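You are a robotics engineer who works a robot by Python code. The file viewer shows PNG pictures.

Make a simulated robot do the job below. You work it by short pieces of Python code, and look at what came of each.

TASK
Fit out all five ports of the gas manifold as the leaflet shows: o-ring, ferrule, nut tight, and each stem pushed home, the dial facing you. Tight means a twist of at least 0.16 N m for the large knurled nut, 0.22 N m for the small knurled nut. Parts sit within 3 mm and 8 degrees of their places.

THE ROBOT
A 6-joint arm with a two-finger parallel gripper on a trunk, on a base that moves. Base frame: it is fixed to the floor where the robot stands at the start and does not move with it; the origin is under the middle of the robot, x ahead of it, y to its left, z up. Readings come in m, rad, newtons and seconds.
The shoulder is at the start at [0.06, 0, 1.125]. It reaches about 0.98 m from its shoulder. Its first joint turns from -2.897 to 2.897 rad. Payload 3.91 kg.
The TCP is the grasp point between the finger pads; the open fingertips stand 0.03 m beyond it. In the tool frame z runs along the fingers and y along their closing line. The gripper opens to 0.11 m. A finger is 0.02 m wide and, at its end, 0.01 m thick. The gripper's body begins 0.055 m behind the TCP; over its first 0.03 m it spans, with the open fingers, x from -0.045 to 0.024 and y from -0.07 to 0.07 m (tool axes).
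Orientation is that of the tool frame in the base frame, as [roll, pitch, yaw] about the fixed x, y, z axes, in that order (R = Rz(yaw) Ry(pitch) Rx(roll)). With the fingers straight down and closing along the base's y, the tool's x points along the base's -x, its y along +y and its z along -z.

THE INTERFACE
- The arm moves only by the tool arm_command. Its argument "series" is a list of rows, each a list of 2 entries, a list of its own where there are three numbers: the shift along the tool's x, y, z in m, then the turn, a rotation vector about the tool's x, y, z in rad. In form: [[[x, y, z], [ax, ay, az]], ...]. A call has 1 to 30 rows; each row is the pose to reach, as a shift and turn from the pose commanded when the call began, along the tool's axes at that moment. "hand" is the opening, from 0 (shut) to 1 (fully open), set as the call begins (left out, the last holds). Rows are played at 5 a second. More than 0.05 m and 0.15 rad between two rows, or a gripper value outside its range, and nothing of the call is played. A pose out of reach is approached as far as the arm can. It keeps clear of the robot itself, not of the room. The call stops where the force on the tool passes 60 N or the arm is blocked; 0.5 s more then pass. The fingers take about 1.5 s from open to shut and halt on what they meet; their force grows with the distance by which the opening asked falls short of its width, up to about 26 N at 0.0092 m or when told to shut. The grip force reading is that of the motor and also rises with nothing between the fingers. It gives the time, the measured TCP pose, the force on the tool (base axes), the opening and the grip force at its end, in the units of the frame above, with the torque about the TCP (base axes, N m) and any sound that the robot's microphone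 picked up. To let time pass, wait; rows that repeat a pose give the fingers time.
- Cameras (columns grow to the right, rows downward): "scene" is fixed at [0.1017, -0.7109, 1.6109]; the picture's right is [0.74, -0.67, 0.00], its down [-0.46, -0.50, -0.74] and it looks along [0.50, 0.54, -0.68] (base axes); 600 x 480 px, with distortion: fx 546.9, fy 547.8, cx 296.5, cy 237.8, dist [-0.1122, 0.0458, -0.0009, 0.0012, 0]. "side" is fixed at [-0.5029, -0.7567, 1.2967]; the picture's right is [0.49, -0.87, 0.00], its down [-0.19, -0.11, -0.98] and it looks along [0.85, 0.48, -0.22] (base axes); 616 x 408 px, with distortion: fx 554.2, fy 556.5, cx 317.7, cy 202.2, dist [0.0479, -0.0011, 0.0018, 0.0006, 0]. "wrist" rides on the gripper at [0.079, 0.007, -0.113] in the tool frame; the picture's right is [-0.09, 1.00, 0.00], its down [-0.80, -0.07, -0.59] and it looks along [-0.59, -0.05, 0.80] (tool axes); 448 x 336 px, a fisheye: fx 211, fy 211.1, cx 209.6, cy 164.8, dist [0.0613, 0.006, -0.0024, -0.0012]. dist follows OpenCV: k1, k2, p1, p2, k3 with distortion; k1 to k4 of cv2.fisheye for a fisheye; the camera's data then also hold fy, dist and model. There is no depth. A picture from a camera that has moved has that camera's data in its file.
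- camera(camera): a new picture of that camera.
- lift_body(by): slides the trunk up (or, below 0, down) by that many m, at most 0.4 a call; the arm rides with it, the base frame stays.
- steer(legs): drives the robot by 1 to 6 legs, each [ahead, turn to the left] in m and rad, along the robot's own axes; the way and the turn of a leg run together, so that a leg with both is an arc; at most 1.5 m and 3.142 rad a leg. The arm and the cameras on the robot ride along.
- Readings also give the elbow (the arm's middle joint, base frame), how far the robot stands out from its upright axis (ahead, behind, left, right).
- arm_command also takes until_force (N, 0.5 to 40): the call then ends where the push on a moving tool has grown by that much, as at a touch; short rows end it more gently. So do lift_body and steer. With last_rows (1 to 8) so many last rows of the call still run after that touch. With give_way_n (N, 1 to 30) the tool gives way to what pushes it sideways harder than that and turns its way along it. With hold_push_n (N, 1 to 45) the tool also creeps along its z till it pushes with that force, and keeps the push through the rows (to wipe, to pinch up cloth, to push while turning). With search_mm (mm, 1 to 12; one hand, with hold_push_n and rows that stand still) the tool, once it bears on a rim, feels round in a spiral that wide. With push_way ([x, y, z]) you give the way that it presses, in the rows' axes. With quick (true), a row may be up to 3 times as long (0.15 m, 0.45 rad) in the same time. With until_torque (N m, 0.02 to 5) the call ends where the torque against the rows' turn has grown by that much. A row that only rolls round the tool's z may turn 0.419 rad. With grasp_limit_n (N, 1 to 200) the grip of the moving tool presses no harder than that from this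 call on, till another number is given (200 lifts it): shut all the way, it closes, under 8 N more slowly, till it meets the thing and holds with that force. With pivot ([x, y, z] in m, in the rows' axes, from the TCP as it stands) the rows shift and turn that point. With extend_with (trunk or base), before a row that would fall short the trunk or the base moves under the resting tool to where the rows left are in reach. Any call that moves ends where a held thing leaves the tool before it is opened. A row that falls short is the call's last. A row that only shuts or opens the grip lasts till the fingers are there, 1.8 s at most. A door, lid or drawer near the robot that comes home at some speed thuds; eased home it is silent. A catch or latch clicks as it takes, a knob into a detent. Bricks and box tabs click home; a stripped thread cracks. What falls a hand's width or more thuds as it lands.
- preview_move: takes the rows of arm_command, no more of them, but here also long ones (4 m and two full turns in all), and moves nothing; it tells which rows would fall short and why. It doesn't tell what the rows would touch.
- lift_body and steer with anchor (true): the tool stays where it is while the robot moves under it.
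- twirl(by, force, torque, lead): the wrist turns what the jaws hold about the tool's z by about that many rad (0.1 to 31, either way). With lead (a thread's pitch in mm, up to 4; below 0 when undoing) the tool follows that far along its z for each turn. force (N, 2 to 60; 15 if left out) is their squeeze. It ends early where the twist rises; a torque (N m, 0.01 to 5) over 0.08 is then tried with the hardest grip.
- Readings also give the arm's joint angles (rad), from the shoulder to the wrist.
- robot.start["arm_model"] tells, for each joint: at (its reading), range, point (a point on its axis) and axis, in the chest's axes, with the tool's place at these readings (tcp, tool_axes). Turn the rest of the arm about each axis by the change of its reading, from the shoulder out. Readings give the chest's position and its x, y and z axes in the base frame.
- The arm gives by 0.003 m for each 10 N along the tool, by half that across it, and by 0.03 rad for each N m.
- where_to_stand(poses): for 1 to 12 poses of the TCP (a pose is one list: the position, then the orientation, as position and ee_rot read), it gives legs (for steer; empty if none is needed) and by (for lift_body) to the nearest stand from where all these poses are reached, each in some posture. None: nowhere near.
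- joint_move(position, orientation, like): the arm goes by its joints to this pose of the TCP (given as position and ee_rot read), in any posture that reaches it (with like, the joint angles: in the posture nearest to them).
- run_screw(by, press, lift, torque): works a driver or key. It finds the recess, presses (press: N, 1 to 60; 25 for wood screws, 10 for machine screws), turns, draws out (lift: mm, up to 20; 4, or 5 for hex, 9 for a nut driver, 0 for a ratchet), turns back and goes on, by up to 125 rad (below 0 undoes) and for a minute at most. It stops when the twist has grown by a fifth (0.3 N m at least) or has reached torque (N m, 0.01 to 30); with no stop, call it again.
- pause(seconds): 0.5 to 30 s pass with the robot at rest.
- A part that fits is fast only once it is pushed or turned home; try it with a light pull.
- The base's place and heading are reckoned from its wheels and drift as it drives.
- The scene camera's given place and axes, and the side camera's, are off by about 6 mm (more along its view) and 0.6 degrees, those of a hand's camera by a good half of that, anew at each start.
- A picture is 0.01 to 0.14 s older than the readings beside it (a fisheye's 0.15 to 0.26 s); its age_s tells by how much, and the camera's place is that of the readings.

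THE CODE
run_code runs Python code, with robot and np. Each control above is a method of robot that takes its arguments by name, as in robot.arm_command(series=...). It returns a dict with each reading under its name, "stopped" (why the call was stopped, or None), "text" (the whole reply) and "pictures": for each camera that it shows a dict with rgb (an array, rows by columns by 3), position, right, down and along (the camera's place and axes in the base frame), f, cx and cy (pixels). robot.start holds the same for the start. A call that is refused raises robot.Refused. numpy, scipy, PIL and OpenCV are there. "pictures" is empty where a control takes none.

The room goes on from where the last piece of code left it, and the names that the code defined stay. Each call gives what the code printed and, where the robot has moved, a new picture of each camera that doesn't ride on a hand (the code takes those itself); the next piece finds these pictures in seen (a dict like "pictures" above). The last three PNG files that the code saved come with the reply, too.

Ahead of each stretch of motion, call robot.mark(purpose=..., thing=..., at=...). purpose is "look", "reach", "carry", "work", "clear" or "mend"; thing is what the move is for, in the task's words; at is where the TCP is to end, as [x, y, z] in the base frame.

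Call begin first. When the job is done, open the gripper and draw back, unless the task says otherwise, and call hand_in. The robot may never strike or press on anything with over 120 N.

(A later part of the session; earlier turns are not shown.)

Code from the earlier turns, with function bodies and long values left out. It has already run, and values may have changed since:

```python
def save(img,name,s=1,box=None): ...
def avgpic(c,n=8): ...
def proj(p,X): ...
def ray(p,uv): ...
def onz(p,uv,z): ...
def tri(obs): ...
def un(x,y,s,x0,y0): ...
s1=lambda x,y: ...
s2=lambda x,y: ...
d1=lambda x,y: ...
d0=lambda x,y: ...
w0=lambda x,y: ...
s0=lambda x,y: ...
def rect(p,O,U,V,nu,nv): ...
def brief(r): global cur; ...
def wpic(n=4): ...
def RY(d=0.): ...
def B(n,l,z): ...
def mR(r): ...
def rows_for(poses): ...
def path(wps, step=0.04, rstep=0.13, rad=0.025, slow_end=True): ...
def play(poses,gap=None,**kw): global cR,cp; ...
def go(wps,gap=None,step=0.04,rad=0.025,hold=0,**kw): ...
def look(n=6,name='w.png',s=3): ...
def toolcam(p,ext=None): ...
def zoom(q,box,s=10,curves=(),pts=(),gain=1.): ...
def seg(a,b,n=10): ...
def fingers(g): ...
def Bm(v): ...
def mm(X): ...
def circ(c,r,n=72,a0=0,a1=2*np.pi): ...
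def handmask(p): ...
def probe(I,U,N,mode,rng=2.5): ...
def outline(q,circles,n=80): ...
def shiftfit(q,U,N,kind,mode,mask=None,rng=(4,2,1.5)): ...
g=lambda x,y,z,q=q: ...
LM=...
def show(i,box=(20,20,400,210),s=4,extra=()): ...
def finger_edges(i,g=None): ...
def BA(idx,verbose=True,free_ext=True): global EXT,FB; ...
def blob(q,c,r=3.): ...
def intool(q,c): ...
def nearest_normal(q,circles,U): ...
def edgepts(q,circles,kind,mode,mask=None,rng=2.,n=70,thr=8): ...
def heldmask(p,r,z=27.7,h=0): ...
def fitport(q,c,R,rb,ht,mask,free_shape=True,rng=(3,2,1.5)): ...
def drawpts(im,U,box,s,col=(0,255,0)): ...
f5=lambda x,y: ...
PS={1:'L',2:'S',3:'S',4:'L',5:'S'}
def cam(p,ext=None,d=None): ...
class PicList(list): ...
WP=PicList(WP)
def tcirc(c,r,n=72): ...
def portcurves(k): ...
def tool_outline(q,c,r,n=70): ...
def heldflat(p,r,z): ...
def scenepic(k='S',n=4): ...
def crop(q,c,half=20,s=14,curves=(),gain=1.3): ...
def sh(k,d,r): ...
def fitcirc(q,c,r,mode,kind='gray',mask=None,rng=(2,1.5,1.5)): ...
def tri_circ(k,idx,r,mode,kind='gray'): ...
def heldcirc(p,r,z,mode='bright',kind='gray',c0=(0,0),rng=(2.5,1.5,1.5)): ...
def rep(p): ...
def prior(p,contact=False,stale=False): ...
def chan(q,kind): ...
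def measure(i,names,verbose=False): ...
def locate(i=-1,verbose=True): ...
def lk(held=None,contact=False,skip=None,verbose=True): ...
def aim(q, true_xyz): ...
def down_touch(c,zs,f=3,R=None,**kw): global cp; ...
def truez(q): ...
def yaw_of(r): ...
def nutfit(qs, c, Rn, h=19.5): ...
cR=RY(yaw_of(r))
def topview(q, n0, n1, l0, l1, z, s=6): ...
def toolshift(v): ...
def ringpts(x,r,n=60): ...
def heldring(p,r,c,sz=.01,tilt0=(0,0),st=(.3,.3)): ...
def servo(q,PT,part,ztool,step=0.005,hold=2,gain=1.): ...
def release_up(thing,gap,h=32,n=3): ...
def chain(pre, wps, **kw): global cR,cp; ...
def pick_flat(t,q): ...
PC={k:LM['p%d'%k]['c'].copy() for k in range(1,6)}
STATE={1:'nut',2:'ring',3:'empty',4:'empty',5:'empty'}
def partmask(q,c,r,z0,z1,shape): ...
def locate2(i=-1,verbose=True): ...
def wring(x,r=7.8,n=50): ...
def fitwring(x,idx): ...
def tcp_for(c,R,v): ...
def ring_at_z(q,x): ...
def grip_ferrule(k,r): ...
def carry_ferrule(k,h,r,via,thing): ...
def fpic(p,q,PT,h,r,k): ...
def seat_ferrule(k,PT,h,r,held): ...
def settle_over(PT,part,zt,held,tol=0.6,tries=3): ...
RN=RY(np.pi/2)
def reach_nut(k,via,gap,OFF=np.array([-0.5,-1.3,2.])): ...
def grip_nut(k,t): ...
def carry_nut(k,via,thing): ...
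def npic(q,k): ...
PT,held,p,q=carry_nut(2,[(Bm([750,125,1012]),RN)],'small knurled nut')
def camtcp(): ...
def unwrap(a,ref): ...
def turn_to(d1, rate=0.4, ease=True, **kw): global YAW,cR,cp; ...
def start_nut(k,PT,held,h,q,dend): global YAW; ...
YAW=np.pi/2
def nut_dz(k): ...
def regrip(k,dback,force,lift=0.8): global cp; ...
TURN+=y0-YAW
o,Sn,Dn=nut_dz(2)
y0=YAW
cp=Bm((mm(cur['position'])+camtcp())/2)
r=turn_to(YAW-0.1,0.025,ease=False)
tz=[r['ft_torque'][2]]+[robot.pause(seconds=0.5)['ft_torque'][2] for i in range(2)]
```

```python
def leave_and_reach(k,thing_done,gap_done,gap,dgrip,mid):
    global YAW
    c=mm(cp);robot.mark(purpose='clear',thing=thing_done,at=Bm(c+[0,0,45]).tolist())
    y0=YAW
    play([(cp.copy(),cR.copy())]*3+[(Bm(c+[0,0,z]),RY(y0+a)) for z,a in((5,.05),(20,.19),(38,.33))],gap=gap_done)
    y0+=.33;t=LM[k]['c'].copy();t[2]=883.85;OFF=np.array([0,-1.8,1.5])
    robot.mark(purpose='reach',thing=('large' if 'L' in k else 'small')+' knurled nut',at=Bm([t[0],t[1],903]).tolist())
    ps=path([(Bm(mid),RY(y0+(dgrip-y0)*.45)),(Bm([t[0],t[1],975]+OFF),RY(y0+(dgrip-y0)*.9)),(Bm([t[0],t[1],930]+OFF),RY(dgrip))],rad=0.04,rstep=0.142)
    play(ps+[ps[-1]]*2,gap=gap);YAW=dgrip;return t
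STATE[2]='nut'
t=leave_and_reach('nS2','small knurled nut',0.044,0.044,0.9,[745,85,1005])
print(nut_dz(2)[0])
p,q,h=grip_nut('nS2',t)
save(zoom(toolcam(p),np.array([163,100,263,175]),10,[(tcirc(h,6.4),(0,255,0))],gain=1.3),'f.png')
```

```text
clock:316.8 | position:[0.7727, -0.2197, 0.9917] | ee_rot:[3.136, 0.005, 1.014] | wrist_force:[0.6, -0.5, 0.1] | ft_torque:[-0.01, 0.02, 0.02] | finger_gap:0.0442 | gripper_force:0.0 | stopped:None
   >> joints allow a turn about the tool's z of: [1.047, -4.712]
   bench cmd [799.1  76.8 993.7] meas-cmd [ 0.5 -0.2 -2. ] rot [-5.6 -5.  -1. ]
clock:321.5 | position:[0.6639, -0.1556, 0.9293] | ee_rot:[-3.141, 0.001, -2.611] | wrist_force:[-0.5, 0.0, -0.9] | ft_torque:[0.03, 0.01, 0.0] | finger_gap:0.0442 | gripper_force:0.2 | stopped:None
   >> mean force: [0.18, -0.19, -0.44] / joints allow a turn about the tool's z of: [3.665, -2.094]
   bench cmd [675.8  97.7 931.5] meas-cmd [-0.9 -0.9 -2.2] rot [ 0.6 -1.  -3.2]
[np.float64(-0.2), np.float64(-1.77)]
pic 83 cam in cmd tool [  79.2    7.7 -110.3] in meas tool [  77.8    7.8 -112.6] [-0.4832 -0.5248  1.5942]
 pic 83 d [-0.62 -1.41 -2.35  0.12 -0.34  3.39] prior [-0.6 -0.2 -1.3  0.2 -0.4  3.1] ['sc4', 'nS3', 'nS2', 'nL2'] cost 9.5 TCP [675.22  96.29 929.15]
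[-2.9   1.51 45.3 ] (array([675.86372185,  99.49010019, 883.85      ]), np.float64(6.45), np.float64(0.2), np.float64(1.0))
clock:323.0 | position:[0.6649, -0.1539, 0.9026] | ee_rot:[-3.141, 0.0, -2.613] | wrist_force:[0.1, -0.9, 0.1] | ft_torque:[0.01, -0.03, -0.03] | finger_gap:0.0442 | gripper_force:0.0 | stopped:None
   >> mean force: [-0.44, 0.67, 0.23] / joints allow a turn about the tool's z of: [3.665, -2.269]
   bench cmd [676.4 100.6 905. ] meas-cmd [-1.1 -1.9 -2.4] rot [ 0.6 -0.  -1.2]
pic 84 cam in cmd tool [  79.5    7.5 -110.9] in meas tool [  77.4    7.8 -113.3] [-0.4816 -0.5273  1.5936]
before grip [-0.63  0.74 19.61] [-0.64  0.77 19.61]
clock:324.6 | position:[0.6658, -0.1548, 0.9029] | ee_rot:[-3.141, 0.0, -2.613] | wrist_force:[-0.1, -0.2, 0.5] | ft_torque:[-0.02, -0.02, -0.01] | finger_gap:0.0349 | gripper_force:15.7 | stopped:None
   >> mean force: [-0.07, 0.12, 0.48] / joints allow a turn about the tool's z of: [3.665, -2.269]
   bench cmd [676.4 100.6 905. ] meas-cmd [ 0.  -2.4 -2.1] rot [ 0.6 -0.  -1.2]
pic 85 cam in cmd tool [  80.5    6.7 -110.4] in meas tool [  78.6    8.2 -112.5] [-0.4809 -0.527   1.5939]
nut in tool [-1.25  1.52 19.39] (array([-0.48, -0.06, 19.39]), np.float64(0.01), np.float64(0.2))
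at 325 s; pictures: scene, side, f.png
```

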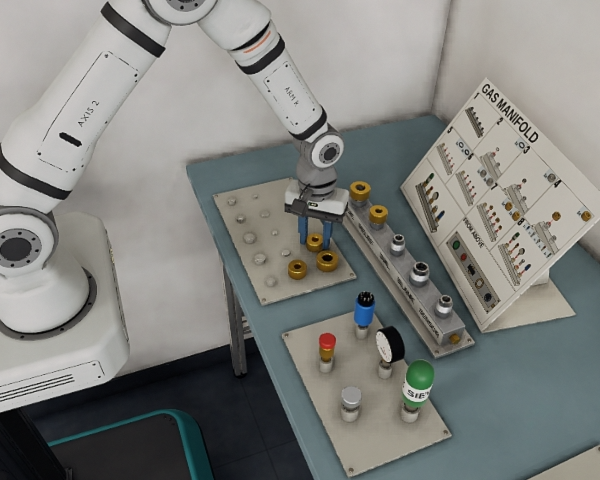

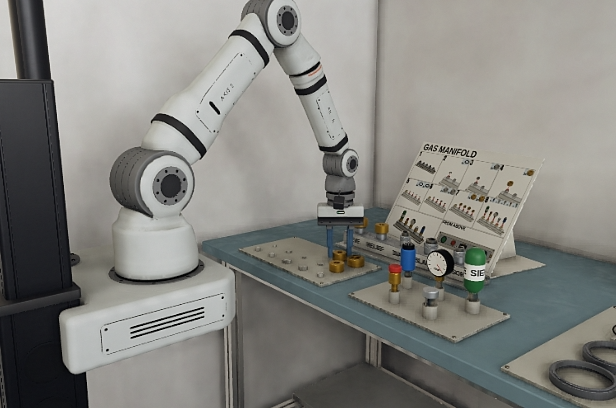

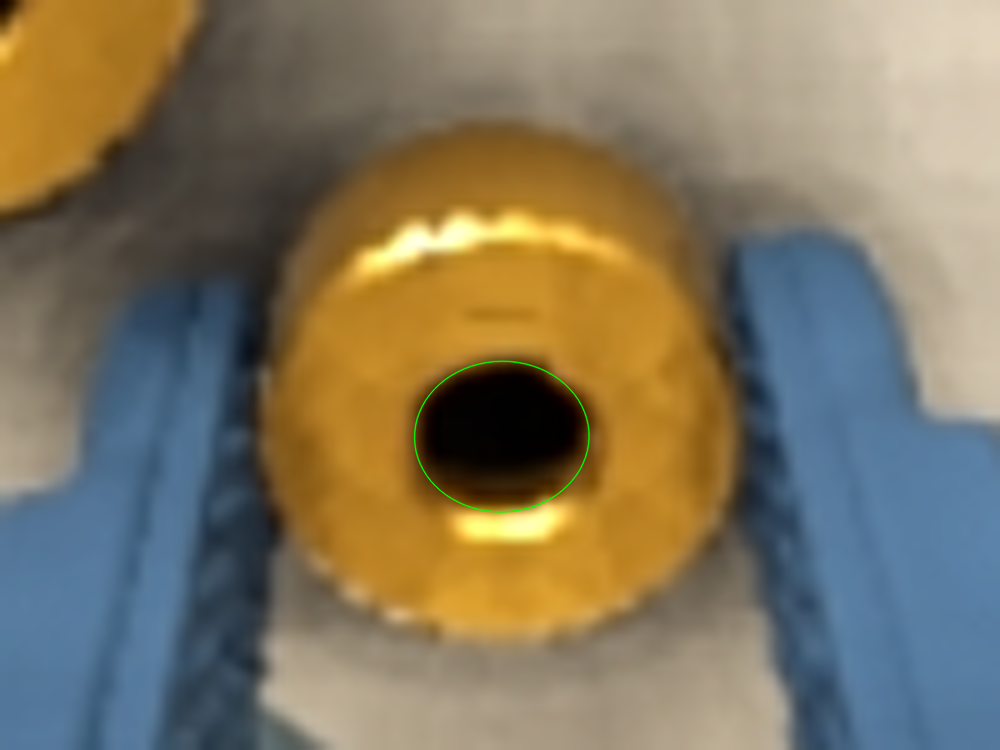

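```python
cp=Bm(mm(cp)+[0,-2.5,-1.2])
def carry_nut(k,via,thing):
    PT=PC[k].copy();t=PT+[-0.5,-0.5,0]
    robot.mark(purpose='carry',thing=thing,at=Bm(PT+[0,0,34]).tolist())
    c=mm(cp)
    ps=path([(Bm(c+[0,0,55]),cR.copy())]+via+[(Bm([t[0],t[1],1012]),RN),(Bm([t[0],t[1],998]),RN)],rad=0.03)
    ps+=[(Bm([t[0],t[1],z]),RN) for z in(990,985,983,983,983)]
    play(ps)
    held=((22.5 if PS[k]=='L' else 19.3),38,20)
    p,q=lk(held=held,verbose=True);q=locate2();print(intool(q,PT).round(2))
    return PT,held,p,q
PT,held,p,q=carry_nut(3,[(Bm([750,35,1012]),RY(1.4))],'small knurled nut')
save(npic(q,3),'f.png')
```

```text
clock:327.5 | position:[0.7433, -0.2958, 0.9828] | ee_rot:[-3.135, -0.003, -1.939] | wrist_force:[0.8, -0.2, -0.4] | ft_torque:[0.01, -0.01, -0.04] | finger_gap:0.0349 | gripper_force:15.2 | stopped:None
   >> mean force: [0.17, 0.02, -0.49] / joints allow a turn about the tool's z of: [4.538, -1.222]
   bench cmd [799.8  -6.4 983. ] meas-cmd [ 0.2  1.5 -0.2] rot [ 6.6  3.  -4.4]
pic 86 cam in cmd tool [  76.3    6.7 -113. ] in meas tool [  78.1    6.4 -113. ] [-0.4749 -0.5264  1.5916]
 pic 86 d [ 0.39  0.35 -0.52 -4.06 -7.54  4.2 ] prior [ 0.3  1.2  0.1 -3.7 -6.5  4.3] ['sc1', 'sc4', 'sc5', 'sc6', 'nS3', 'nL2'] cost 16.6 TCP [800.21  -6.06 982.48]
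  loc2 d [ 0.57 -0.39 -0.21 -3.31 -6.94  3.36] [(3, 21, 0.19), (4, 53, 0.2)] TCP [800.39  -6.79 982.79]
[-1.06  0.44 53.82]
at 328 s; pictures: scene, side, f.png
```

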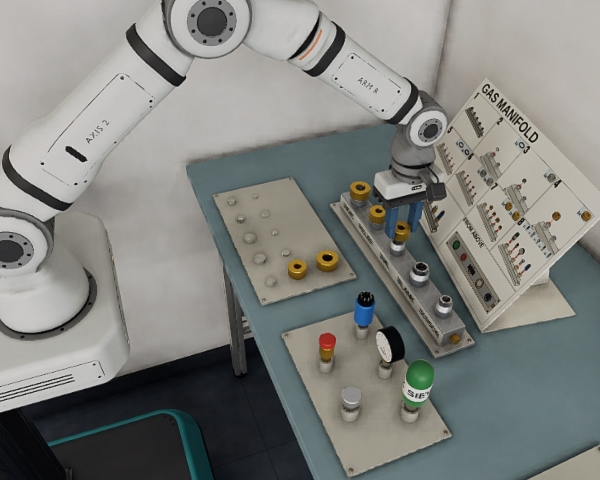

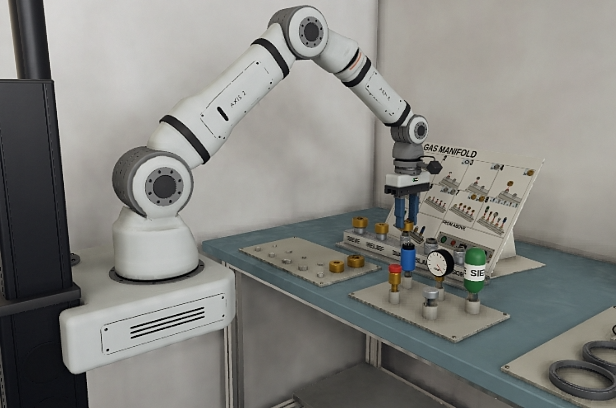

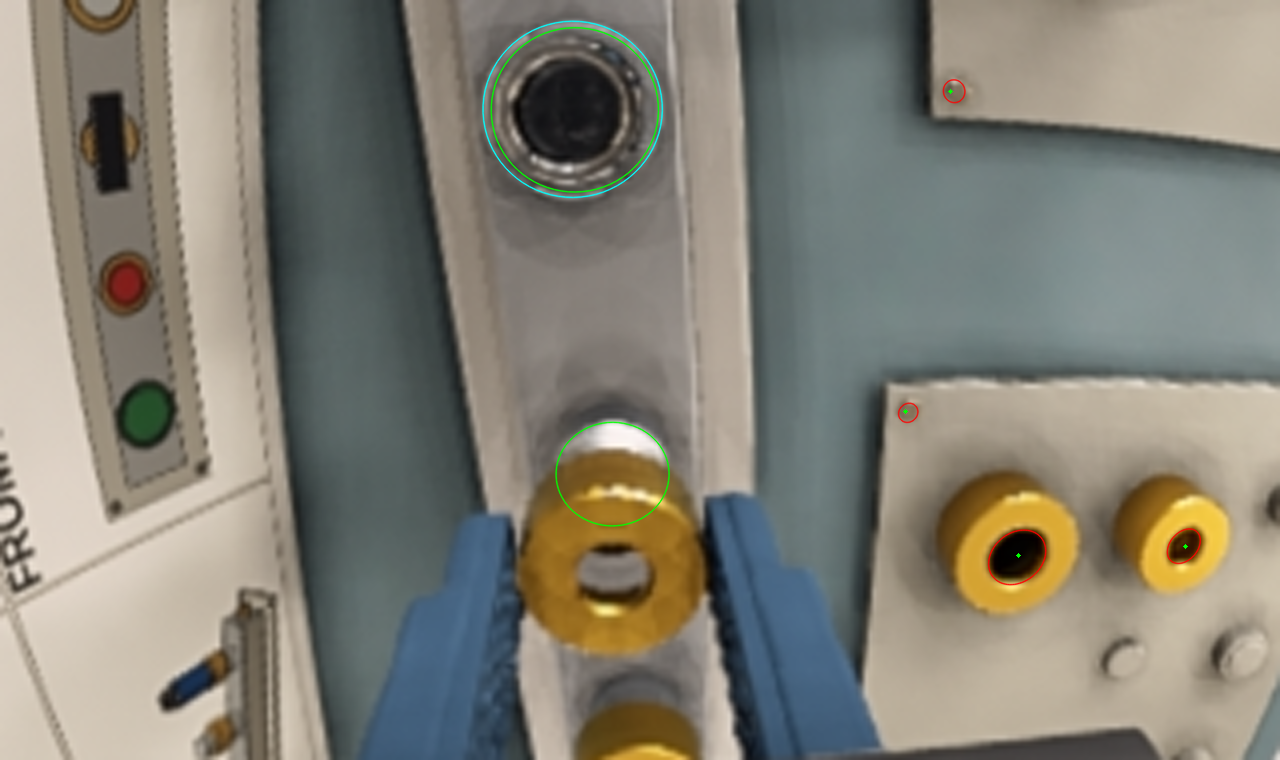

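```python
def set_nut(k,PT,held,h,q,corr):
    v=intool(q,PT);c=toolshift(corr);D_=v[2]-(h[2]+17.6)
    r=down_touch(c,[z for z in(2.5,5,7.5,10,12,14) if z<D_-3]+list(np.arange(D_-2.5,D_+8,.9)),3);assert r['stopped']
    p,q=lk(held=held,contact=True,verbose=False);v=intool(q,PT);print('on thread: rim in tool',v.round(2),'hole over rim',round(v[2]-h[2],1))
    assert v[2]-h[2]<19.3
def run_down(k):
    global YAW,TURN,cp
    j1=cur['joint angles'][0];lo,hi=-2.86-j1,2.86-j1
    robot.mark(purpose='work',thing=('large' if PS[k]=='L' else 'small')+' knurled nut',at=Bm(PC[k]+[0,0,29]).tolist())
    YAW=np.pi/2;r=turn_to(lo,0.38,hold_push_n=4,until_torque=0.12,hold=1);TURN=np.pi/2-YAW
    hs=[nut_dz(k)[0]];print('== turned',round(TURN,1),hs[-1])
    while not r['stopped'] and TURN<24:
        regrip(k,hi,10)
        y0=YAW;r=turn_to(lo,0.38 if TURN+hi-lo<17 else 0.22,hold_push_n=2,until_torque=0.1);TURN+=y0-YAW
        hs.append(nut_dz(k)[0]);print('== turned',round(TURN,1),hs[-1])
        if not r['stopped'] and hs[-1][0] is not None and hs[-2][0] is not None and hs[-2][0]-hs[-1][0]<0.5: print('not sinking');break
    return r,lo,hi
set_nut(3,PT,held,h,q,[-0.2,0.3])
r,lo,hi=run_down(3);print(lo,hi,YAW)
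```

```text
clock:330.3 | position:[0.7427, -0.2955, 0.9659] | ee_rot:[-3.135, -0.003, -1.939] | wrist_force:[0.7, 0.6, -1.3] | ft_torque:[0.01, -0.02, -0.01] | finger_gap:0.0349 | gripper_force:15.3 | stopped:stopped in row 11: the force on the tool changed by as much as was asked; the commanded pose now lies on the row's line, as far along as the tool got
   >> joints allow a turn about the tool's z of: [4.538, -1.222] / stopped in row 11: the force on the tool changed by as much as was asked; the commanded pose now lies on the row's line, as far along as the tool got
   (cmd pose now unknown: resync)
   bench cmd [799.3  -4.9 965.9] meas-cmd [0. 0. 0.] rot [ 6.6  3.  -4.4]
   touch; cmd [799.5  -6.2 966.2]
pic 87 cam in cmd tool [  77.4    6.9 -112.6] in meas tool [  79.     6.3 -112.7] [-0.4754 -0.5276  1.5896]
on thread: rim in tool [ 0.65  0.43 36.21] hole over rim 16.8
clock:333.5 | position:[0.7434, -0.2966, 0.963] | ee_rot:[3.136, -0.005, -0.158] | wrist_force:[-0.5, 1.2, 3.6] | ft_torque:[-0.07, 0.01, 0.03] | finger_gap:0.0343 | gripper_force:14.2 | stopped:None
   >> joints allow a turn about the tool's z of: [0.0, -5.76]
   (cmd pose now unknown: resync)
   bench cmd [800.4  -5.6 963. ] meas-cmd [0. 0. 0.] rot [-5.6  5.  -1. ]
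   yaw -2.93 z 963.0
== turned 4.5 [np.float64(3.72), np.float64(0.72)]
clock:338.0 | position:[0.7443, -0.2955, 0.9611] | ee_rot:[3.14, -0.005, -0.716] | wrist_force:[-1.0, 0.3, 0.4] | ft_torque:[-0.02, 0.0, 0.02] | finger_gap:0.0435 | gripper_force:0.0 | stopped:None
   >> joints allow a turn about the tool's z of: [5.76, 0.0]
   bench cmd [799.5  -6.2 963. ] meas-cmd [ 1.3  1.9 -1.9] rot [-1.6  5.  -6.2]
   yaw 2.79 z 963.0
clock:339.1 | position:[0.7436, -0.2962, 0.9619] | ee_rot:[3.14, -0.005, -0.716] | wrist_force:[-0.7, 0.2, 0.8] | ft_torque:[-0.01, -0.03, 0.03] | finger_gap:0.0344 | gripper_force:10.3 | stopped:None
   >> joints allow a turn about the tool's z of: [5.76, 0.0]
   bench cmd [799.5  -6.2 963.8] meas-cmd [ 0.9  1.  -1.9] rot [-1.6  5.  -6.2]
clock:342.9 | position:[0.7433, -0.2953, 0.9598] | ee_rot:[3.137, 0.0, -0.155] | wrist_force:[1.3, 3.1, 1.0] | ft_torque:[-0.04, 0.01, 0.04] | finger_gap:0.0344 | gripper_force:10.2 | stopped:None
   >> joints allow a turn about the tool's z of: [0.0, -5.76]
   (cmd pose now unknown: resync)
   bench cmd [799.8  -4.5 959.8] meas-cmd [0. 0. 0.] rot [-4.6  0.  -4. ]
   yaw -2.93 z 959.7
== turned 10.2 [np.float64(1.92), np.float64(-0.7)]
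clock:347.0 | position:[0.7434, -0.2959, 0.958] | ee_rot:[3.141, -0.006, -0.716] | wrist_force:[0.3, -0.2, -0.2] | ft_torque:[-0.01, 0.03, 0.03] | finger_gap:0.0436 | gripper_force:0.1 | stopped:None
   >> joints allow a turn about the tool's z of: [5.76, 0.0]
   bench cmd [799.5  -6.2 959.7] meas-cmd [ 0.6  1.2 -1.7] rot [-0.6  6.  -6.2]
   yaw 2.79 z 959.7
clock:348.0 | position:[0.7438, -0.296, 0.9599] | ee_rot:[3.14, -0.003, -0.723] | wrist_force:[-0.1, 1.0, 0.1] | ft_torque:[-0.04, 0.04, -0.06] | finger_gap:0.0347 | gripper_force:8.6 | stopped:None
   >> joints allow a turn about the tool's z of: [5.76, 0.0]
   bench cmd [799.5  -6.2 960.5] meas-cmd [ 1.   1.3 -0.6] rot [-1.6  3.   0.8]
clock:351.9 | position:[0.7445, -0.296, 0.9595] | ee_rot:[3.136, 0.0, -0.163] | wrist_force:[-1.7, 0.1, 2.8] | ft_torque:[0.06, -0.01, 0.04] | finger_gap:0.0344 | gripper_force:7.8 | stopped:None
   >> joints allow a turn about the tool's z of: [0.0, -5.76]
   (cmd pose now unknown: resync)
   bench cmd [801.2  -4.7 959.5] meas-cmd [0. 0. 0.] rot [-5.6 -0.   4. ]
   yaw -2.93 z 960.2
== turned 15.9 [np.float64(0.59), np.float64(-2.12)]
clock:356.1 | position:[0.7447, -0.2962, 0.9591] | ee_rot:[3.139, -0.007, -0.719] | wrist_force:[-0.5, 0.3, 0.3] | ft_torque:[0.05, 0.02, 0.0] | finger_gap:0.0433 | gripper_force:0.2 | stopped:None
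   >> joints allow a turn about the tool's z of: [5.76, 0.0]
   bench cmd [799.5  -6.2 960.2] meas-cmd [ 1.9  1.4 -1.1] rot [-2.6  7.  -3.2]
   yaw 2.79 z 960.2
clock:357.1 | position:[0.7441, -0.2958, 0.9597] | ee_rot:[3.139, -0.007, -0.719] | wrist_force:[-1.4, -0.7, 0.6] | ft_torque:[-0.06, -0.01, 0.0] | finger_gap:0.0347 | gripper_force:8.6 | stopped:None
   >> joints allow a turn about the tool's z of: [5.76, 0.0]
   bench cmd [799.5  -6.2 961. ] meas-cmd [ 1.2  1.6 -1.3] rot [-2.6  7.  -3.2]
clock:360.5 | position:[0.7423, -0.2959, 0.9583] | ee_rot:[-3.136, 0.002, 2.964] | wrist_force:[0.1, 0.5, 1.2] | ft_torque:[0.02, -0.01, -0.06] | finger_gap:0.0342 | gripper_force:7.8 | stopped:stopped in row 13: the torque grew by the amount asked; the commanded pose is now the measured one
   >> joints allow a turn about the tool's z of: [3.142, -2.618] / stopped in row 13: the torque grew by the amount asked; the commanded pose is now the measured one
   (cmd pose now unknown: resync)
   bench cmd [799.1  -5.4 958.3] meas-cmd [0. 0. 0.] rot [   -3.     -8.8 -3123. ]
   yaw 0.19 z 957.9
== turned 18.5 [np.float64(-0.2), np.float64(-2.63)]
-2.928 2.792 0.19499389343860074
at 361 s; pictures: scene, side
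```

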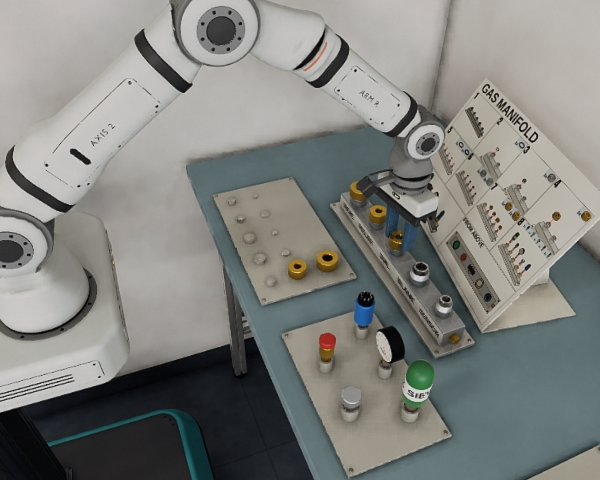

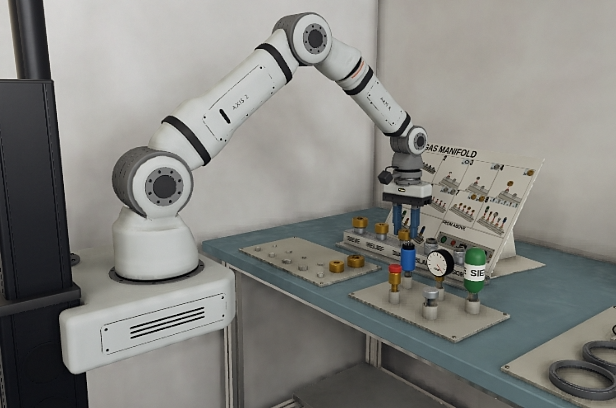

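```python
robot.mark(purpose="work",thing="small knurled nut",at=[float(x) for x in cp])
print(YAW, mm(cp))
r=play([(cp,cR)]*2,gap=0.0,grasp_limit_n=200); brief(r)
y0=YAW
r=turn_to(YAW-0.84,0.03,ease=False,until_torque=0.31); brief(r)
print(r['text']); print(YAW-y0, mm(cp))
```

```text
0.19499389343860074 [799.52070346  -6.20937474 957.85558757]
clock:361.1 | position:[0.7423, -0.2959, 0.9583] | ee_rot:[-3.136, 0.002, 2.964] | wrist_force:[0.6, -0.9, 0.9] | ft_torque:[-0.04, 0.03, -0.06] | finger_gap:0.0343 | gripper_force:25.2 | stopped:None
   >> mean force: [-0.45, 0.48, 0.75] / joints allow a turn about the tool's z of: [3.142, -2.618]
   bench cmd [799.5  -6.2 957.9] meas-cmd [-0.4  0.8  0.4] rot [ 5.6 -2.  -0. ]
clock:361.1 | position:[0.7423, -0.2959, 0.9583] | ee_rot:[-3.136, 0.002, 2.964] | wrist_force:[0.6, -0.9, 0.9] | ft_torque:[-0.04, 0.03, -0.06] | finger_gap:0.0343 | gripper_force:25.2 | stopped:None
   >> mean force: [-0.45, 0.48, 0.75] / joints allow a turn about the tool's z of: [3.142, -2.618]
clock:369.4 | position:[0.7423, -0.296, 0.9583] | ee_rot:[-3.14, 0.004, 2.13] | wrist_force:[-1.0, 0.5, 0.2] | ft_torque:[0.0, -0.06, 0.26] | finger_gap:0.0343 | gripper_force:25.3 | stopped:None
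   >> joints allow a turn about the tool's z of: [2.443, -3.491]
   bench cmd [799.5  -6.2 957.9] meas-cmd [-0.4  0.7  0.4] rot [ 1.6 -4.  -6. ]
   yaw -0.65 z 957.9
clock:369.4 | position:[0.7423, -0.296, 0.9583] | ee_rot:[-3.14, 0.004, 2.13] | wrist_force:[-1.0, 0.5, 0.2] | ft_torque:[0.0, -0.06, 0.26] | finger_gap:0.0343 | gripper_force:25.3 | stopped:None
   >> joints allow a turn about the tool's z of: [2.443, -3.491]
clock: 369.4
position: [0.7423, -0.296, 0.9583]
ee_rot: [-3.14, 0.004, 2.13]
wrist_force: [-1.0, 0.5, 0.2]
ft_torque: [0.0, -0.06, 0.26]
finger_gap: 0.0343
gripper_force: 25.3
joint angles: [0.066, 0.801, 0.0, 1.484, -0.007, 0.857, 0.576]
elbow: [0.4683, -0.1655, 1.3766]
joints allow a turn about the tool's z of: [2.443, -3.491]
trunk travel left (down, up): [-0.55, 0.06]
robot x, y, heading: [0.1289, -0.0131, -0.371]
stands out: [0.73, 0.26, 0.263, 0.263]
chest position: [0.1282, -0.0091, 1.1243]
chest axes: [[0.931, -0.3651, -0.0003], [0.3651, 0.931, 0.0], [0.0003, -0.0001, 1.0]]
-0.84 [799.52070346  -6.20937474 957.85558757]
at 369 s; pictures: scene, side
```

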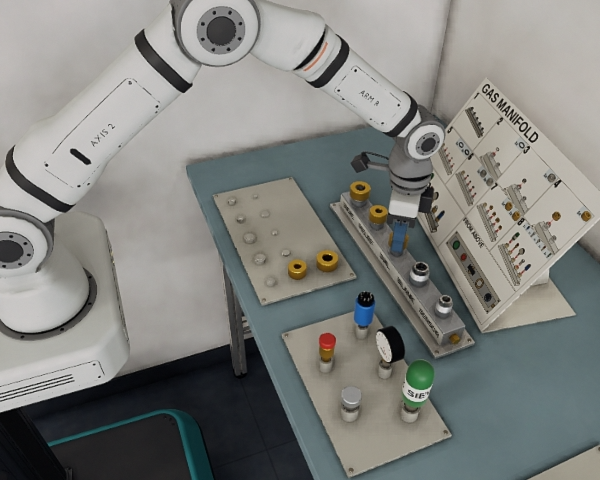

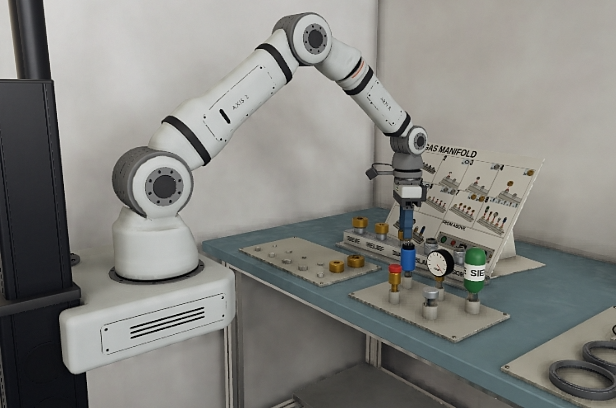

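```python
r=turn_to(YAW-0.2,0.025,ease=False,until_torque=0.12); print(r['ft_torque'],r['stopped'],YAW)
```

```text
clock:372.0 | position:[0.7423, -0.2961, 0.9582] | ee_rot:[-3.137, 0.001, 1.932] | wrist_force:[-2.0, -0.1, 1.0] | ft_torque:[-0.05, -0.13, 0.18] | finger_gap:0.0343 | gripper_force:25.6 | stopped:None
   >> joints allow a turn about the tool's z of: [2.094, -3.665]
   bench cmd [799.5  -6.2 957.9] meas-cmd [-0.4  0.6  0.3] rot [ 4.6 -1.  -8. ]
   yaw -0.85 z 957.9
[-0.05, -0.13, 0.18] None -0.8450061065613992
at 372 s; pictures: scene, side
```

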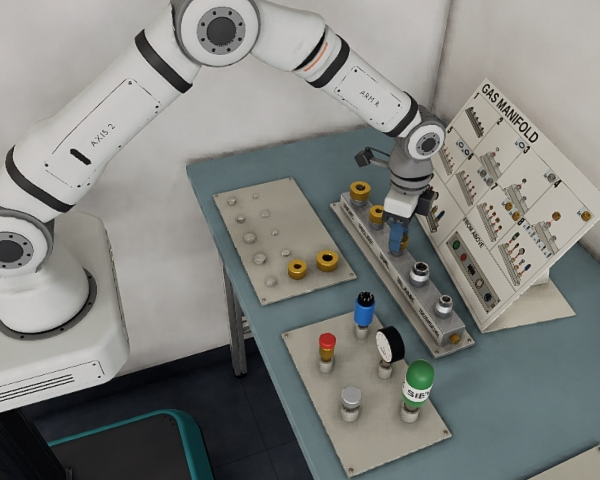

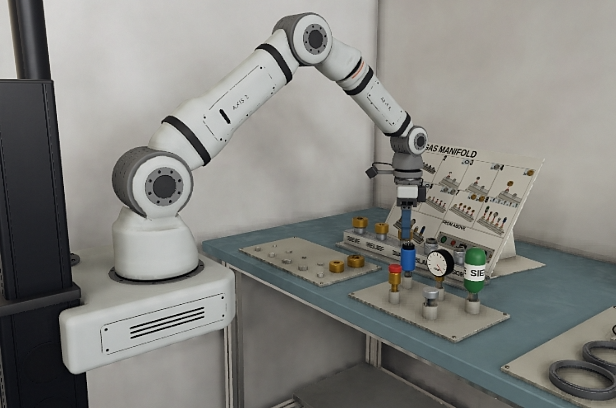

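```python
r=robot.camera(camera='wrist'); print(r.keys()); print(r['text'][:600])
```

```text
dict_keys(['stopped', 'text', 'taken', 'pictures'])
taken
at 372 s; pictures: none, as the robot has not moved
```

```python
T=[]
for i in range(4):
    r=robot.pause(seconds=0.5); T.append(r['ft_torque'])
print(T, np.mean(T,0), r['ee_rot'])
```

```text
[[0.1, 0.15, 0.17], [0.12, -0.12, 0.08], [-0.14, -0.06, 0.01], [-0.03, 0.25, 0.1]] [0.0125 0.055  0.09  ] [-3.137, 0.001, 1.925]
at 374 s; pictures: scene, side
```

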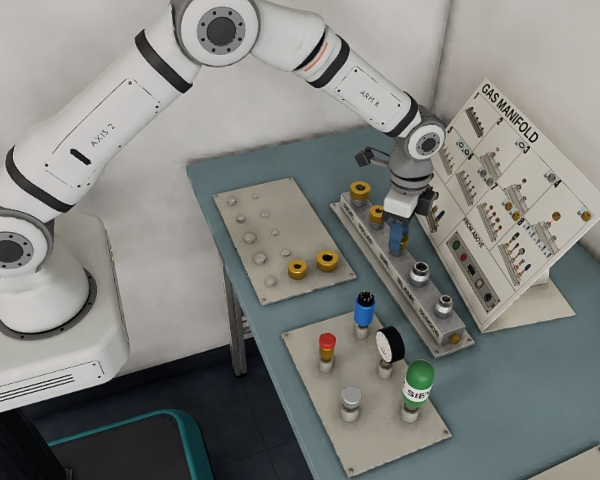

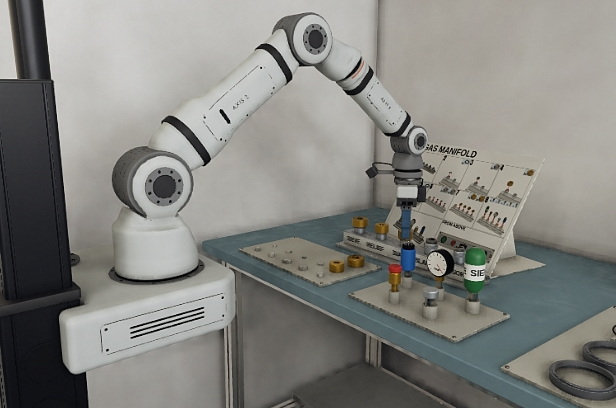

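```python
y0=YAW
r=turn_to(YAW-0.45,0.03,ease=False,until_torque=0.28); print(r['text'][:500]); print(YAW-y0, mm(cp))
```

```text
clock:376.1 | position:[0.7422, -0.2961, 0.9582] | ee_rot:[-3.139, 0.005, 1.789] | wrist_force:[0.0, -0.1, -0.1] | ft_torque:[-0.08, -0.22, -0.07] | finger_gap:0.0343 | gripper_force:25.5 | stopped:stopped in row 6: the torque grew by the amount asked; the commanded pose is now the measured one
   >> joints allow a turn about the tool's z of: [2.094, -3.84] / stopped in row 6: the torque grew by the amount asked; the commanded pose is now the measured one
   (cmd pose now unknown: resync)
   bench cmd [799.1  -5.6 958.2] meas-cmd [0. 0. 0.] rot [   1.8   -5.4 -315. ]
   yaw -0.98 z 958.4
clock: 376.1
position: [0.7422, -0.2961, 0.9582]
ee_rot: [-3.139, 0.005, 1.789]
wrist_force: [0.0, -0.1, -0.1]
ft_torque: [-0.08, -0.22, -0.07]
finger_gap: 0.0343
gripper_force: 25.5
joint angles: [0.066, 0.801, 0.0, 1.482, -0.007, 0.859, 0.918]
elbow: [0.4683, -0.1655, 1.3766]
joints allow a turn about the tool's z of: [2.094, -3.84]
trunk travel left (down, up): [-0.55, 0.06]
robot x, y, heading: [0.1289, -0.0131, -0.371]
stands out: [0.737, 0.26, 0.263, 0.263]
chest position: [0.1281, -0.009,
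-0.1349925126662721 [799.52070346  -6.20937474 958.41335229]
at 376 s; pictures: scene, side
```

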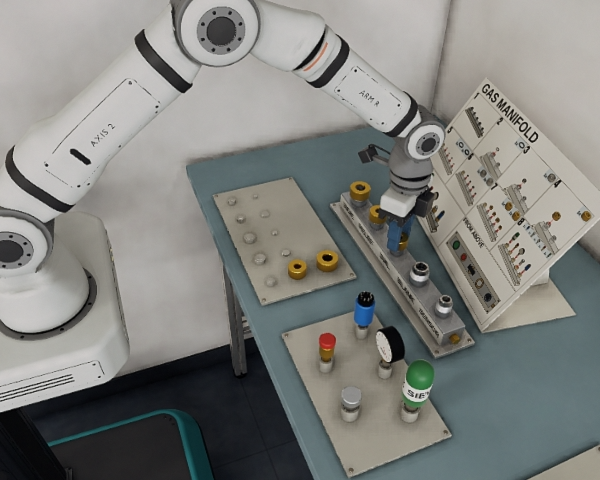

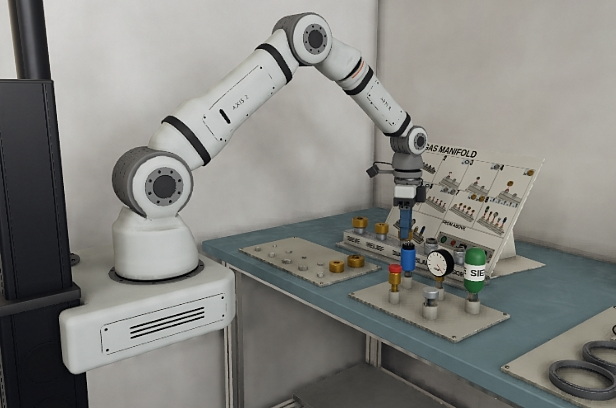

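```python
import inspect
STATE[3]='nut'
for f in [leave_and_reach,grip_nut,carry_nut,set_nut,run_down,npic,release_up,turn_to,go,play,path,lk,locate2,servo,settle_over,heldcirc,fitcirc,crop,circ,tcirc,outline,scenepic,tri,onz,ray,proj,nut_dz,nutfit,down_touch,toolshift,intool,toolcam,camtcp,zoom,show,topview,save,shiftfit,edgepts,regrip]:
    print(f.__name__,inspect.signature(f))
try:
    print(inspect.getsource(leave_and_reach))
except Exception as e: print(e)
print(STATE, YAW, mm(cp)); print({k:v for k,v in LM.items()} if len(str(LM))<3000 else list(LM.keys())); print(list(WP.keys()))
```

```text
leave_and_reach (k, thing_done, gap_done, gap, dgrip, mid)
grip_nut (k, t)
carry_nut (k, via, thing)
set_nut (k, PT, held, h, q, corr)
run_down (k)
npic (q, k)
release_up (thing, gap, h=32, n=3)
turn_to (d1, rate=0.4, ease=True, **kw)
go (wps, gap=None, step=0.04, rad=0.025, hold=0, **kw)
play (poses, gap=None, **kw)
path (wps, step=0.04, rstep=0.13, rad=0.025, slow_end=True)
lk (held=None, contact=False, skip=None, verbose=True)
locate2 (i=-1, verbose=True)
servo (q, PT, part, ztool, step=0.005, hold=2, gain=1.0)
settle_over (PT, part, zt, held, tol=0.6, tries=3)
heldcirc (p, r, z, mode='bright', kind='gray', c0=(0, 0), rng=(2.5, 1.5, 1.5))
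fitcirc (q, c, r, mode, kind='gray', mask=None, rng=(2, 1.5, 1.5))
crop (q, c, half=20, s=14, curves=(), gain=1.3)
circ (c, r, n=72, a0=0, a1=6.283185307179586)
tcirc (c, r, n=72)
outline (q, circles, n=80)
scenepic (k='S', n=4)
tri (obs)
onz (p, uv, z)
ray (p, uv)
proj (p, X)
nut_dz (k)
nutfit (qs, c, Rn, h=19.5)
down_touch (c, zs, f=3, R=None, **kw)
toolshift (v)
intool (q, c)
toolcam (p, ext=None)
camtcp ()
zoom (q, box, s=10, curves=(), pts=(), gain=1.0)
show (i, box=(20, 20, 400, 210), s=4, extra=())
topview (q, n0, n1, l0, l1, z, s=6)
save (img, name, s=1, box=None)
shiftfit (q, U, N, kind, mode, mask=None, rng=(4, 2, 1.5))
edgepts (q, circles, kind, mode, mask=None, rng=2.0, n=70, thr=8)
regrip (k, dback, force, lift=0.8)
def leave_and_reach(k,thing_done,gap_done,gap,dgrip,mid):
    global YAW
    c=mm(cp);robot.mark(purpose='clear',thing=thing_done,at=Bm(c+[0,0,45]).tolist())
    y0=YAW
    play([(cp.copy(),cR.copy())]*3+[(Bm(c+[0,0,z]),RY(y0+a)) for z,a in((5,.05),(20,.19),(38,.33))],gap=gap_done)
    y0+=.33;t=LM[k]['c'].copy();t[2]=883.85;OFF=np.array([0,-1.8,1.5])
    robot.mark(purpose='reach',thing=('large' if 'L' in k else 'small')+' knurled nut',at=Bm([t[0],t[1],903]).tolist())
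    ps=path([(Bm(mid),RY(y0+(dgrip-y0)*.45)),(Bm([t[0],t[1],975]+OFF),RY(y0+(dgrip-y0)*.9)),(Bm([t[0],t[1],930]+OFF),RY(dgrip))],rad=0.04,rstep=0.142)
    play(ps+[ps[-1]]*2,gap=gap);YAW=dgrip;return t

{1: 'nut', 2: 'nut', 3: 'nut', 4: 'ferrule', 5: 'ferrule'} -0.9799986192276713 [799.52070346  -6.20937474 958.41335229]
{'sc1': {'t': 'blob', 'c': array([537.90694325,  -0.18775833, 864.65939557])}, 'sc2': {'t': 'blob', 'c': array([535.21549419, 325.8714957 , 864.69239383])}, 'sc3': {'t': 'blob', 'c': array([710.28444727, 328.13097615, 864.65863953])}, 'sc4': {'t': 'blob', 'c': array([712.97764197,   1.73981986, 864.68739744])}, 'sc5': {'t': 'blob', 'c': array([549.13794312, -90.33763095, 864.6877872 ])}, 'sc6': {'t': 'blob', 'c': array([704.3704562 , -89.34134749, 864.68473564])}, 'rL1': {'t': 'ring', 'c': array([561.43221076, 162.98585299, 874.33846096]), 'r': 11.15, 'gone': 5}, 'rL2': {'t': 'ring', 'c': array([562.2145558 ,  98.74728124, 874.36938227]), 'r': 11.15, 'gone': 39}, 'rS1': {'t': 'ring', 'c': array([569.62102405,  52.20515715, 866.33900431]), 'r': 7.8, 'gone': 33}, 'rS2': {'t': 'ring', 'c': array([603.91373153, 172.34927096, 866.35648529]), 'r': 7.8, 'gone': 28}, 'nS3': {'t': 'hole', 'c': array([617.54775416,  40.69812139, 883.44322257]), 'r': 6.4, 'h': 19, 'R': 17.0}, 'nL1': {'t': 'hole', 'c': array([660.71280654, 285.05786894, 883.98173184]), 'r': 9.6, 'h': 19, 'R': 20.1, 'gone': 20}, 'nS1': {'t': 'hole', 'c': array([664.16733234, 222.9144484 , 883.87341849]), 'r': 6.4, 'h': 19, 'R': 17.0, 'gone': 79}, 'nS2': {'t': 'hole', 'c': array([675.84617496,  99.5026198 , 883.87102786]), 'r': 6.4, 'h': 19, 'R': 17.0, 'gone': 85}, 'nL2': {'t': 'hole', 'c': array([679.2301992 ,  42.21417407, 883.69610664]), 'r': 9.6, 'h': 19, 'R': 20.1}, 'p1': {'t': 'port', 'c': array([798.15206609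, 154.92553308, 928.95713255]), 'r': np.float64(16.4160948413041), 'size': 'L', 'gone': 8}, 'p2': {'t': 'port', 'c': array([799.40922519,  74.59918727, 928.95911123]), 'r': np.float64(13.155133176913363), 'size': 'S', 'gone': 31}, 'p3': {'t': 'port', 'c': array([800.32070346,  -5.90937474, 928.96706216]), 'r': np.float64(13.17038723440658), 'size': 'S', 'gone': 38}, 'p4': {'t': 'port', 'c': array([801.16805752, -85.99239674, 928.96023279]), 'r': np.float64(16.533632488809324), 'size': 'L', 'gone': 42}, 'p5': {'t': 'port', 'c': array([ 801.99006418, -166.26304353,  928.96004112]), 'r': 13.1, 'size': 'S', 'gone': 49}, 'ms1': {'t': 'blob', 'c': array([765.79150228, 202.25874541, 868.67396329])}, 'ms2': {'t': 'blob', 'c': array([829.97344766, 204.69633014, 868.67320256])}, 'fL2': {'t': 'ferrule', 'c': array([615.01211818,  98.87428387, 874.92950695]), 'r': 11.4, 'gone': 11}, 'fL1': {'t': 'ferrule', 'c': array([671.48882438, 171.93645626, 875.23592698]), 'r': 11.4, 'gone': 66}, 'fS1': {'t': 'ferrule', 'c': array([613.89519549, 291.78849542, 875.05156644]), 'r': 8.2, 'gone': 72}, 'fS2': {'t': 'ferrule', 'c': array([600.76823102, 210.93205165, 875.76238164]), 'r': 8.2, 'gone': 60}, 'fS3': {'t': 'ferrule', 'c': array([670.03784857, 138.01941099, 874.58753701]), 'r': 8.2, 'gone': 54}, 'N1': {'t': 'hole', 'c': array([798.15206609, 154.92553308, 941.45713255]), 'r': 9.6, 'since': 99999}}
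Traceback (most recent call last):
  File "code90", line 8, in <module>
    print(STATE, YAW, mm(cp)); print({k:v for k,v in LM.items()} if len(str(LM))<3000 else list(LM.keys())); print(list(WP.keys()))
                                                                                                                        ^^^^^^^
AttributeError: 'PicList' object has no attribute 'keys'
at 376 s; pictures: none, as the robot has not moved
```

```python
t=leave_and_reach('nL2','small knurled nut',0.044,0.052,0.9,[750,15,1005])
p,q=lk(); print(intool(q,t).round(2)); save(show(-1,(60,0,400,220),3),'a.png')
print(nut_dz(3)[0],nut_dz(2)[0])
```

```text
clock:378.0 | position:[0.7431, -0.295, 0.9964] | ee_rot:[-3.139, 0.004, 2.12] | wrist_force:[0.7, -0.1, 0.0] | ft_torque:[0.0, 0.01, 0.02] | finger_gap:0.0444 | gripper_force:0.2 | stopped:None
   >> joints allow a turn about the tool's z of: [2.443, -3.491]
   bench cmd [799.5  -6.2 996.4] meas-cmd [-0.  2. -0.] rot [ 2.6 -4.  -1. ]
clock:381.2 | position:[0.6472, -0.2095, 0.9301] | ee_rot:[-3.135, -0.002, -2.61] | wrist_force:[0.4, 0.2, -0.2] | ft_torque:[0.01, -0.01, 0.03] | finger_gap:0.0522 | gripper_force:0.1 | stopped:None
   >> mean force: [0.06, -0.2, -0.2] / joints allow a turn about the tool's z of: [3.84, -2.094]
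   bench cmd [679.2  40.4 931.5] meas-cmd [-0.2  0.1 -1.4] rot [ 6.6  2.  -4.2]
pic 88 cam in cmd tool [  78.3    8.  -112.6] in meas tool [  78.5    7.4 -113.9] [-0.4776 -0.5259  1.5911]
 pic 88 d [-0.14  0.19 -2.51 -5.69 -3.18  4.03] prior [-0.2  0.3 -0.4 -5.4 -2.8  4.6] ['sc2', 'sc4', 'nS3', 'nL2'] cost 15.4 TCP [679.09  40.61 928.99]
[-1.46  1.16 45.13]
[np.float64(-0.32), np.float64(-2.72)] [np.float64(-0.2), np.float64(-1.76)]
at 381 s; pictures: scene, side, a.png
```

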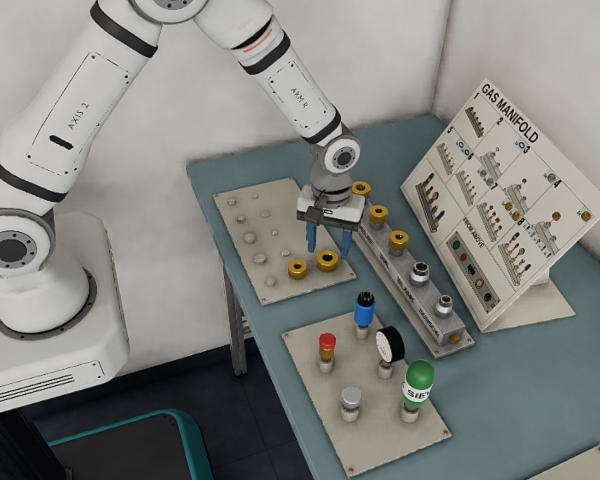

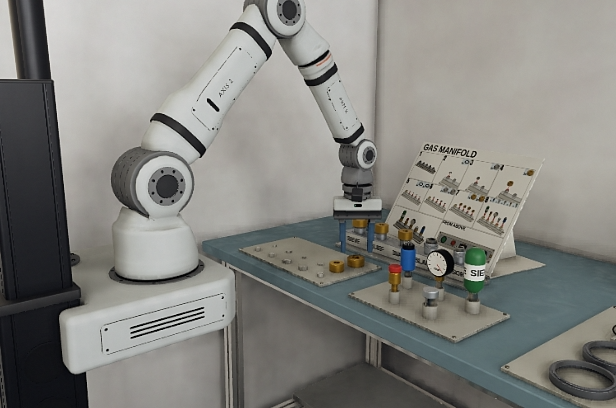

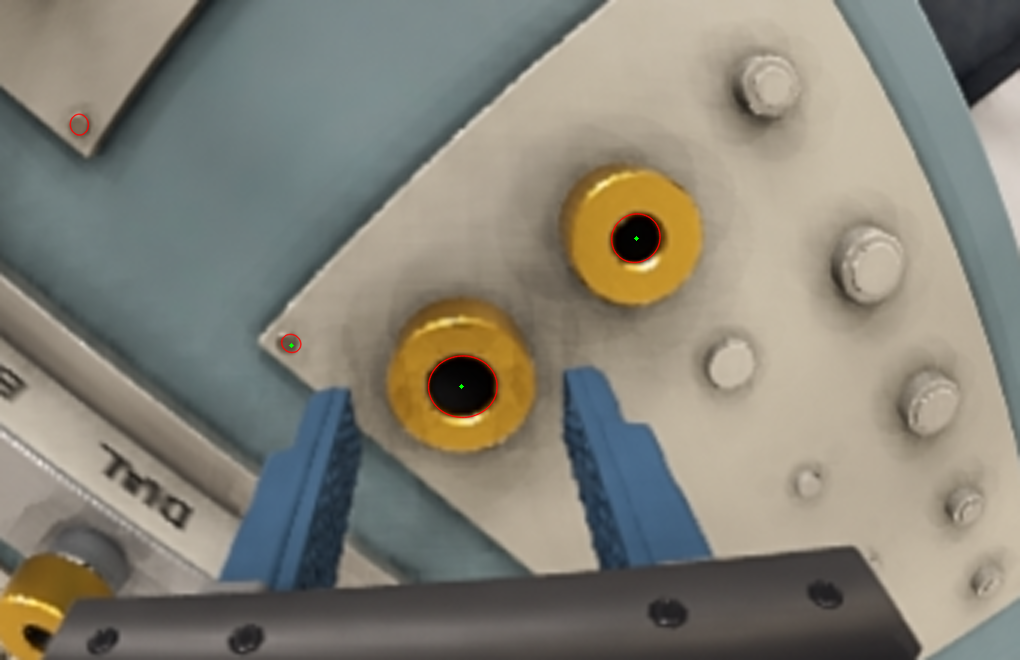

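```python
p,q,h=grip_nut('nL2',t)
print(cur['finger_gap'])
assert 0.036<cur['finger_gap']<0.044
PT,held,p,q=carry_nut(4,[(Bm([750,-10,1012]),RY(1.35))],'large knurled nut')
v=intool(q,PT);h2=heldcirc(p,9.6,h[2],'up','R',c0=h[:2]);print(h,h2,v)
save(npic(q,4),'a.png')
```

```text
pic 89 cam in cmd tool [  78.3    8.  -112.6] in meas tool [  78.5    7.4 -113.9] [-0.4776 -0.5259  1.5911]
 pic 89 d [-0.15  0.19 -2.51 -5.68 -3.17  4.02] prior [-0.2  0.3 -0.4 -5.4 -2.8  4.6] ['sc2', 'sc4', 'nS3', 'nL2'] cost 15.2 TCP [679.08  40.61 928.99]
[-1.47  1.15 45.13] (array([679.27778243,  41.7785548 , 883.85      ]), np.float64(9.74), np.float64(0.11), np.float64(1.0))
clock:382.7 | position:[0.6482, -0.2072, 0.9037] | ee_rot:[-3.137, -0.005, -2.611] | wrist_force:[0.0, 0.2, 0.4] | ft_torque:[0.01, 0.01, 0.01] | finger_gap:0.0522 | gripper_force:0.0 | stopped:None
   >> mean force: [0.33, -0.08, -0.23] / joints allow a turn about the tool's z of: [3.84, -2.094]
   bench cmd [679.3  41.7 905.2] meas-cmd [-0.1  1.3 -1.5] rot [ 4.6  5.  -3.2]
pic 90 cam in cmd tool [  78.3    7.5 -112.2] in meas tool [  79.8    6.3 -113.3] [-0.4783 -0.5244  1.5924]
before grip [ 0.23  0.59 19.14] [ 0.14  0.75 19.14]
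clock:384.5 | position:[0.6483, -0.2076, 0.9041] | ee_rot:[-3.136, -0.001, -2.609] | wrist_force:[-0.9, 0.2, 0.7] | ft_torque:[0.0, -0.01, 0.02] | finger_gap:0.0409 | gripper_force:15.6 | stopped:None
   >> mean force: [-0.4, 0.24, 0.51] / joints allow a turn about the tool's z of: [3.84, -2.094]
   bench cmd [679.3  41.7 905.2] meas-cmd [ 0.1  0.9 -1.1] rot [ 5.6  1.  -5.2]
pic 91 cam in cmd tool [  78.5    7.1 -112.7] in meas tool [  79.4    6.4 -113.8] [-0.4779 -0.525   1.592 ]
nut in tool [-0.28  1.35 21.02] (array([-0.9 , -0.03, 21.02]), np.float64(0.34), np.float64(0.11))
0.0409
clock:387.4 | position:[0.7151, -0.3709, 0.9841] | ee_rot:[-3.137, -0.003, -1.942] | wrist_force:[0.3, 0.6, -1.0] | ft_torque:[-0.01, 0.01, 0.0] | finger_gap:0.0409 | gripper_force:15.3 | stopped:None
   >> mean force: [-0.02, -0.02, -0.8] / joints allow a turn about the tool's z of: [4.712, -1.222]
   bench cmd [800.7 -86.5 983. ] meas-cmd [0.4 1.4 1.1] rot [ 4.6  3.  -1.4]
pic 92 cam in cmd tool [  76.3    7.3 -112.9] in meas tool [  77.9    7.3 -111.6] [-0.4787 -0.5252  1.594 ]
 pic 92 d [ 0.35  0.51 -0.72 -3.23 -4.46  1.83] prior [ 0.1  1.2  0.6 -3.  -3.6  2.1] ['sc1', 'sc4', 'sc5', 'sc6'] cost 10.3 TCP [801.01 -85.98 982.28]
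  loc2 d [ 0.02 -0.45 -0.54 -2.71 -3.94  0.37] [(4, 15, 0.11), (5, 42, 0.25)] TCP [800.69 -86.95 982.46]
[-1.1  -0.27 53.5 ]
[-0.9  -0.03 21.02] (array([-1.6 ,  0.29, 21.02]), np.float64(1.19), np.float64(0.27)) [-1.09764473 -0.26713655 53.50313584]
at 387 s; pictures: scene, side, a.png
```

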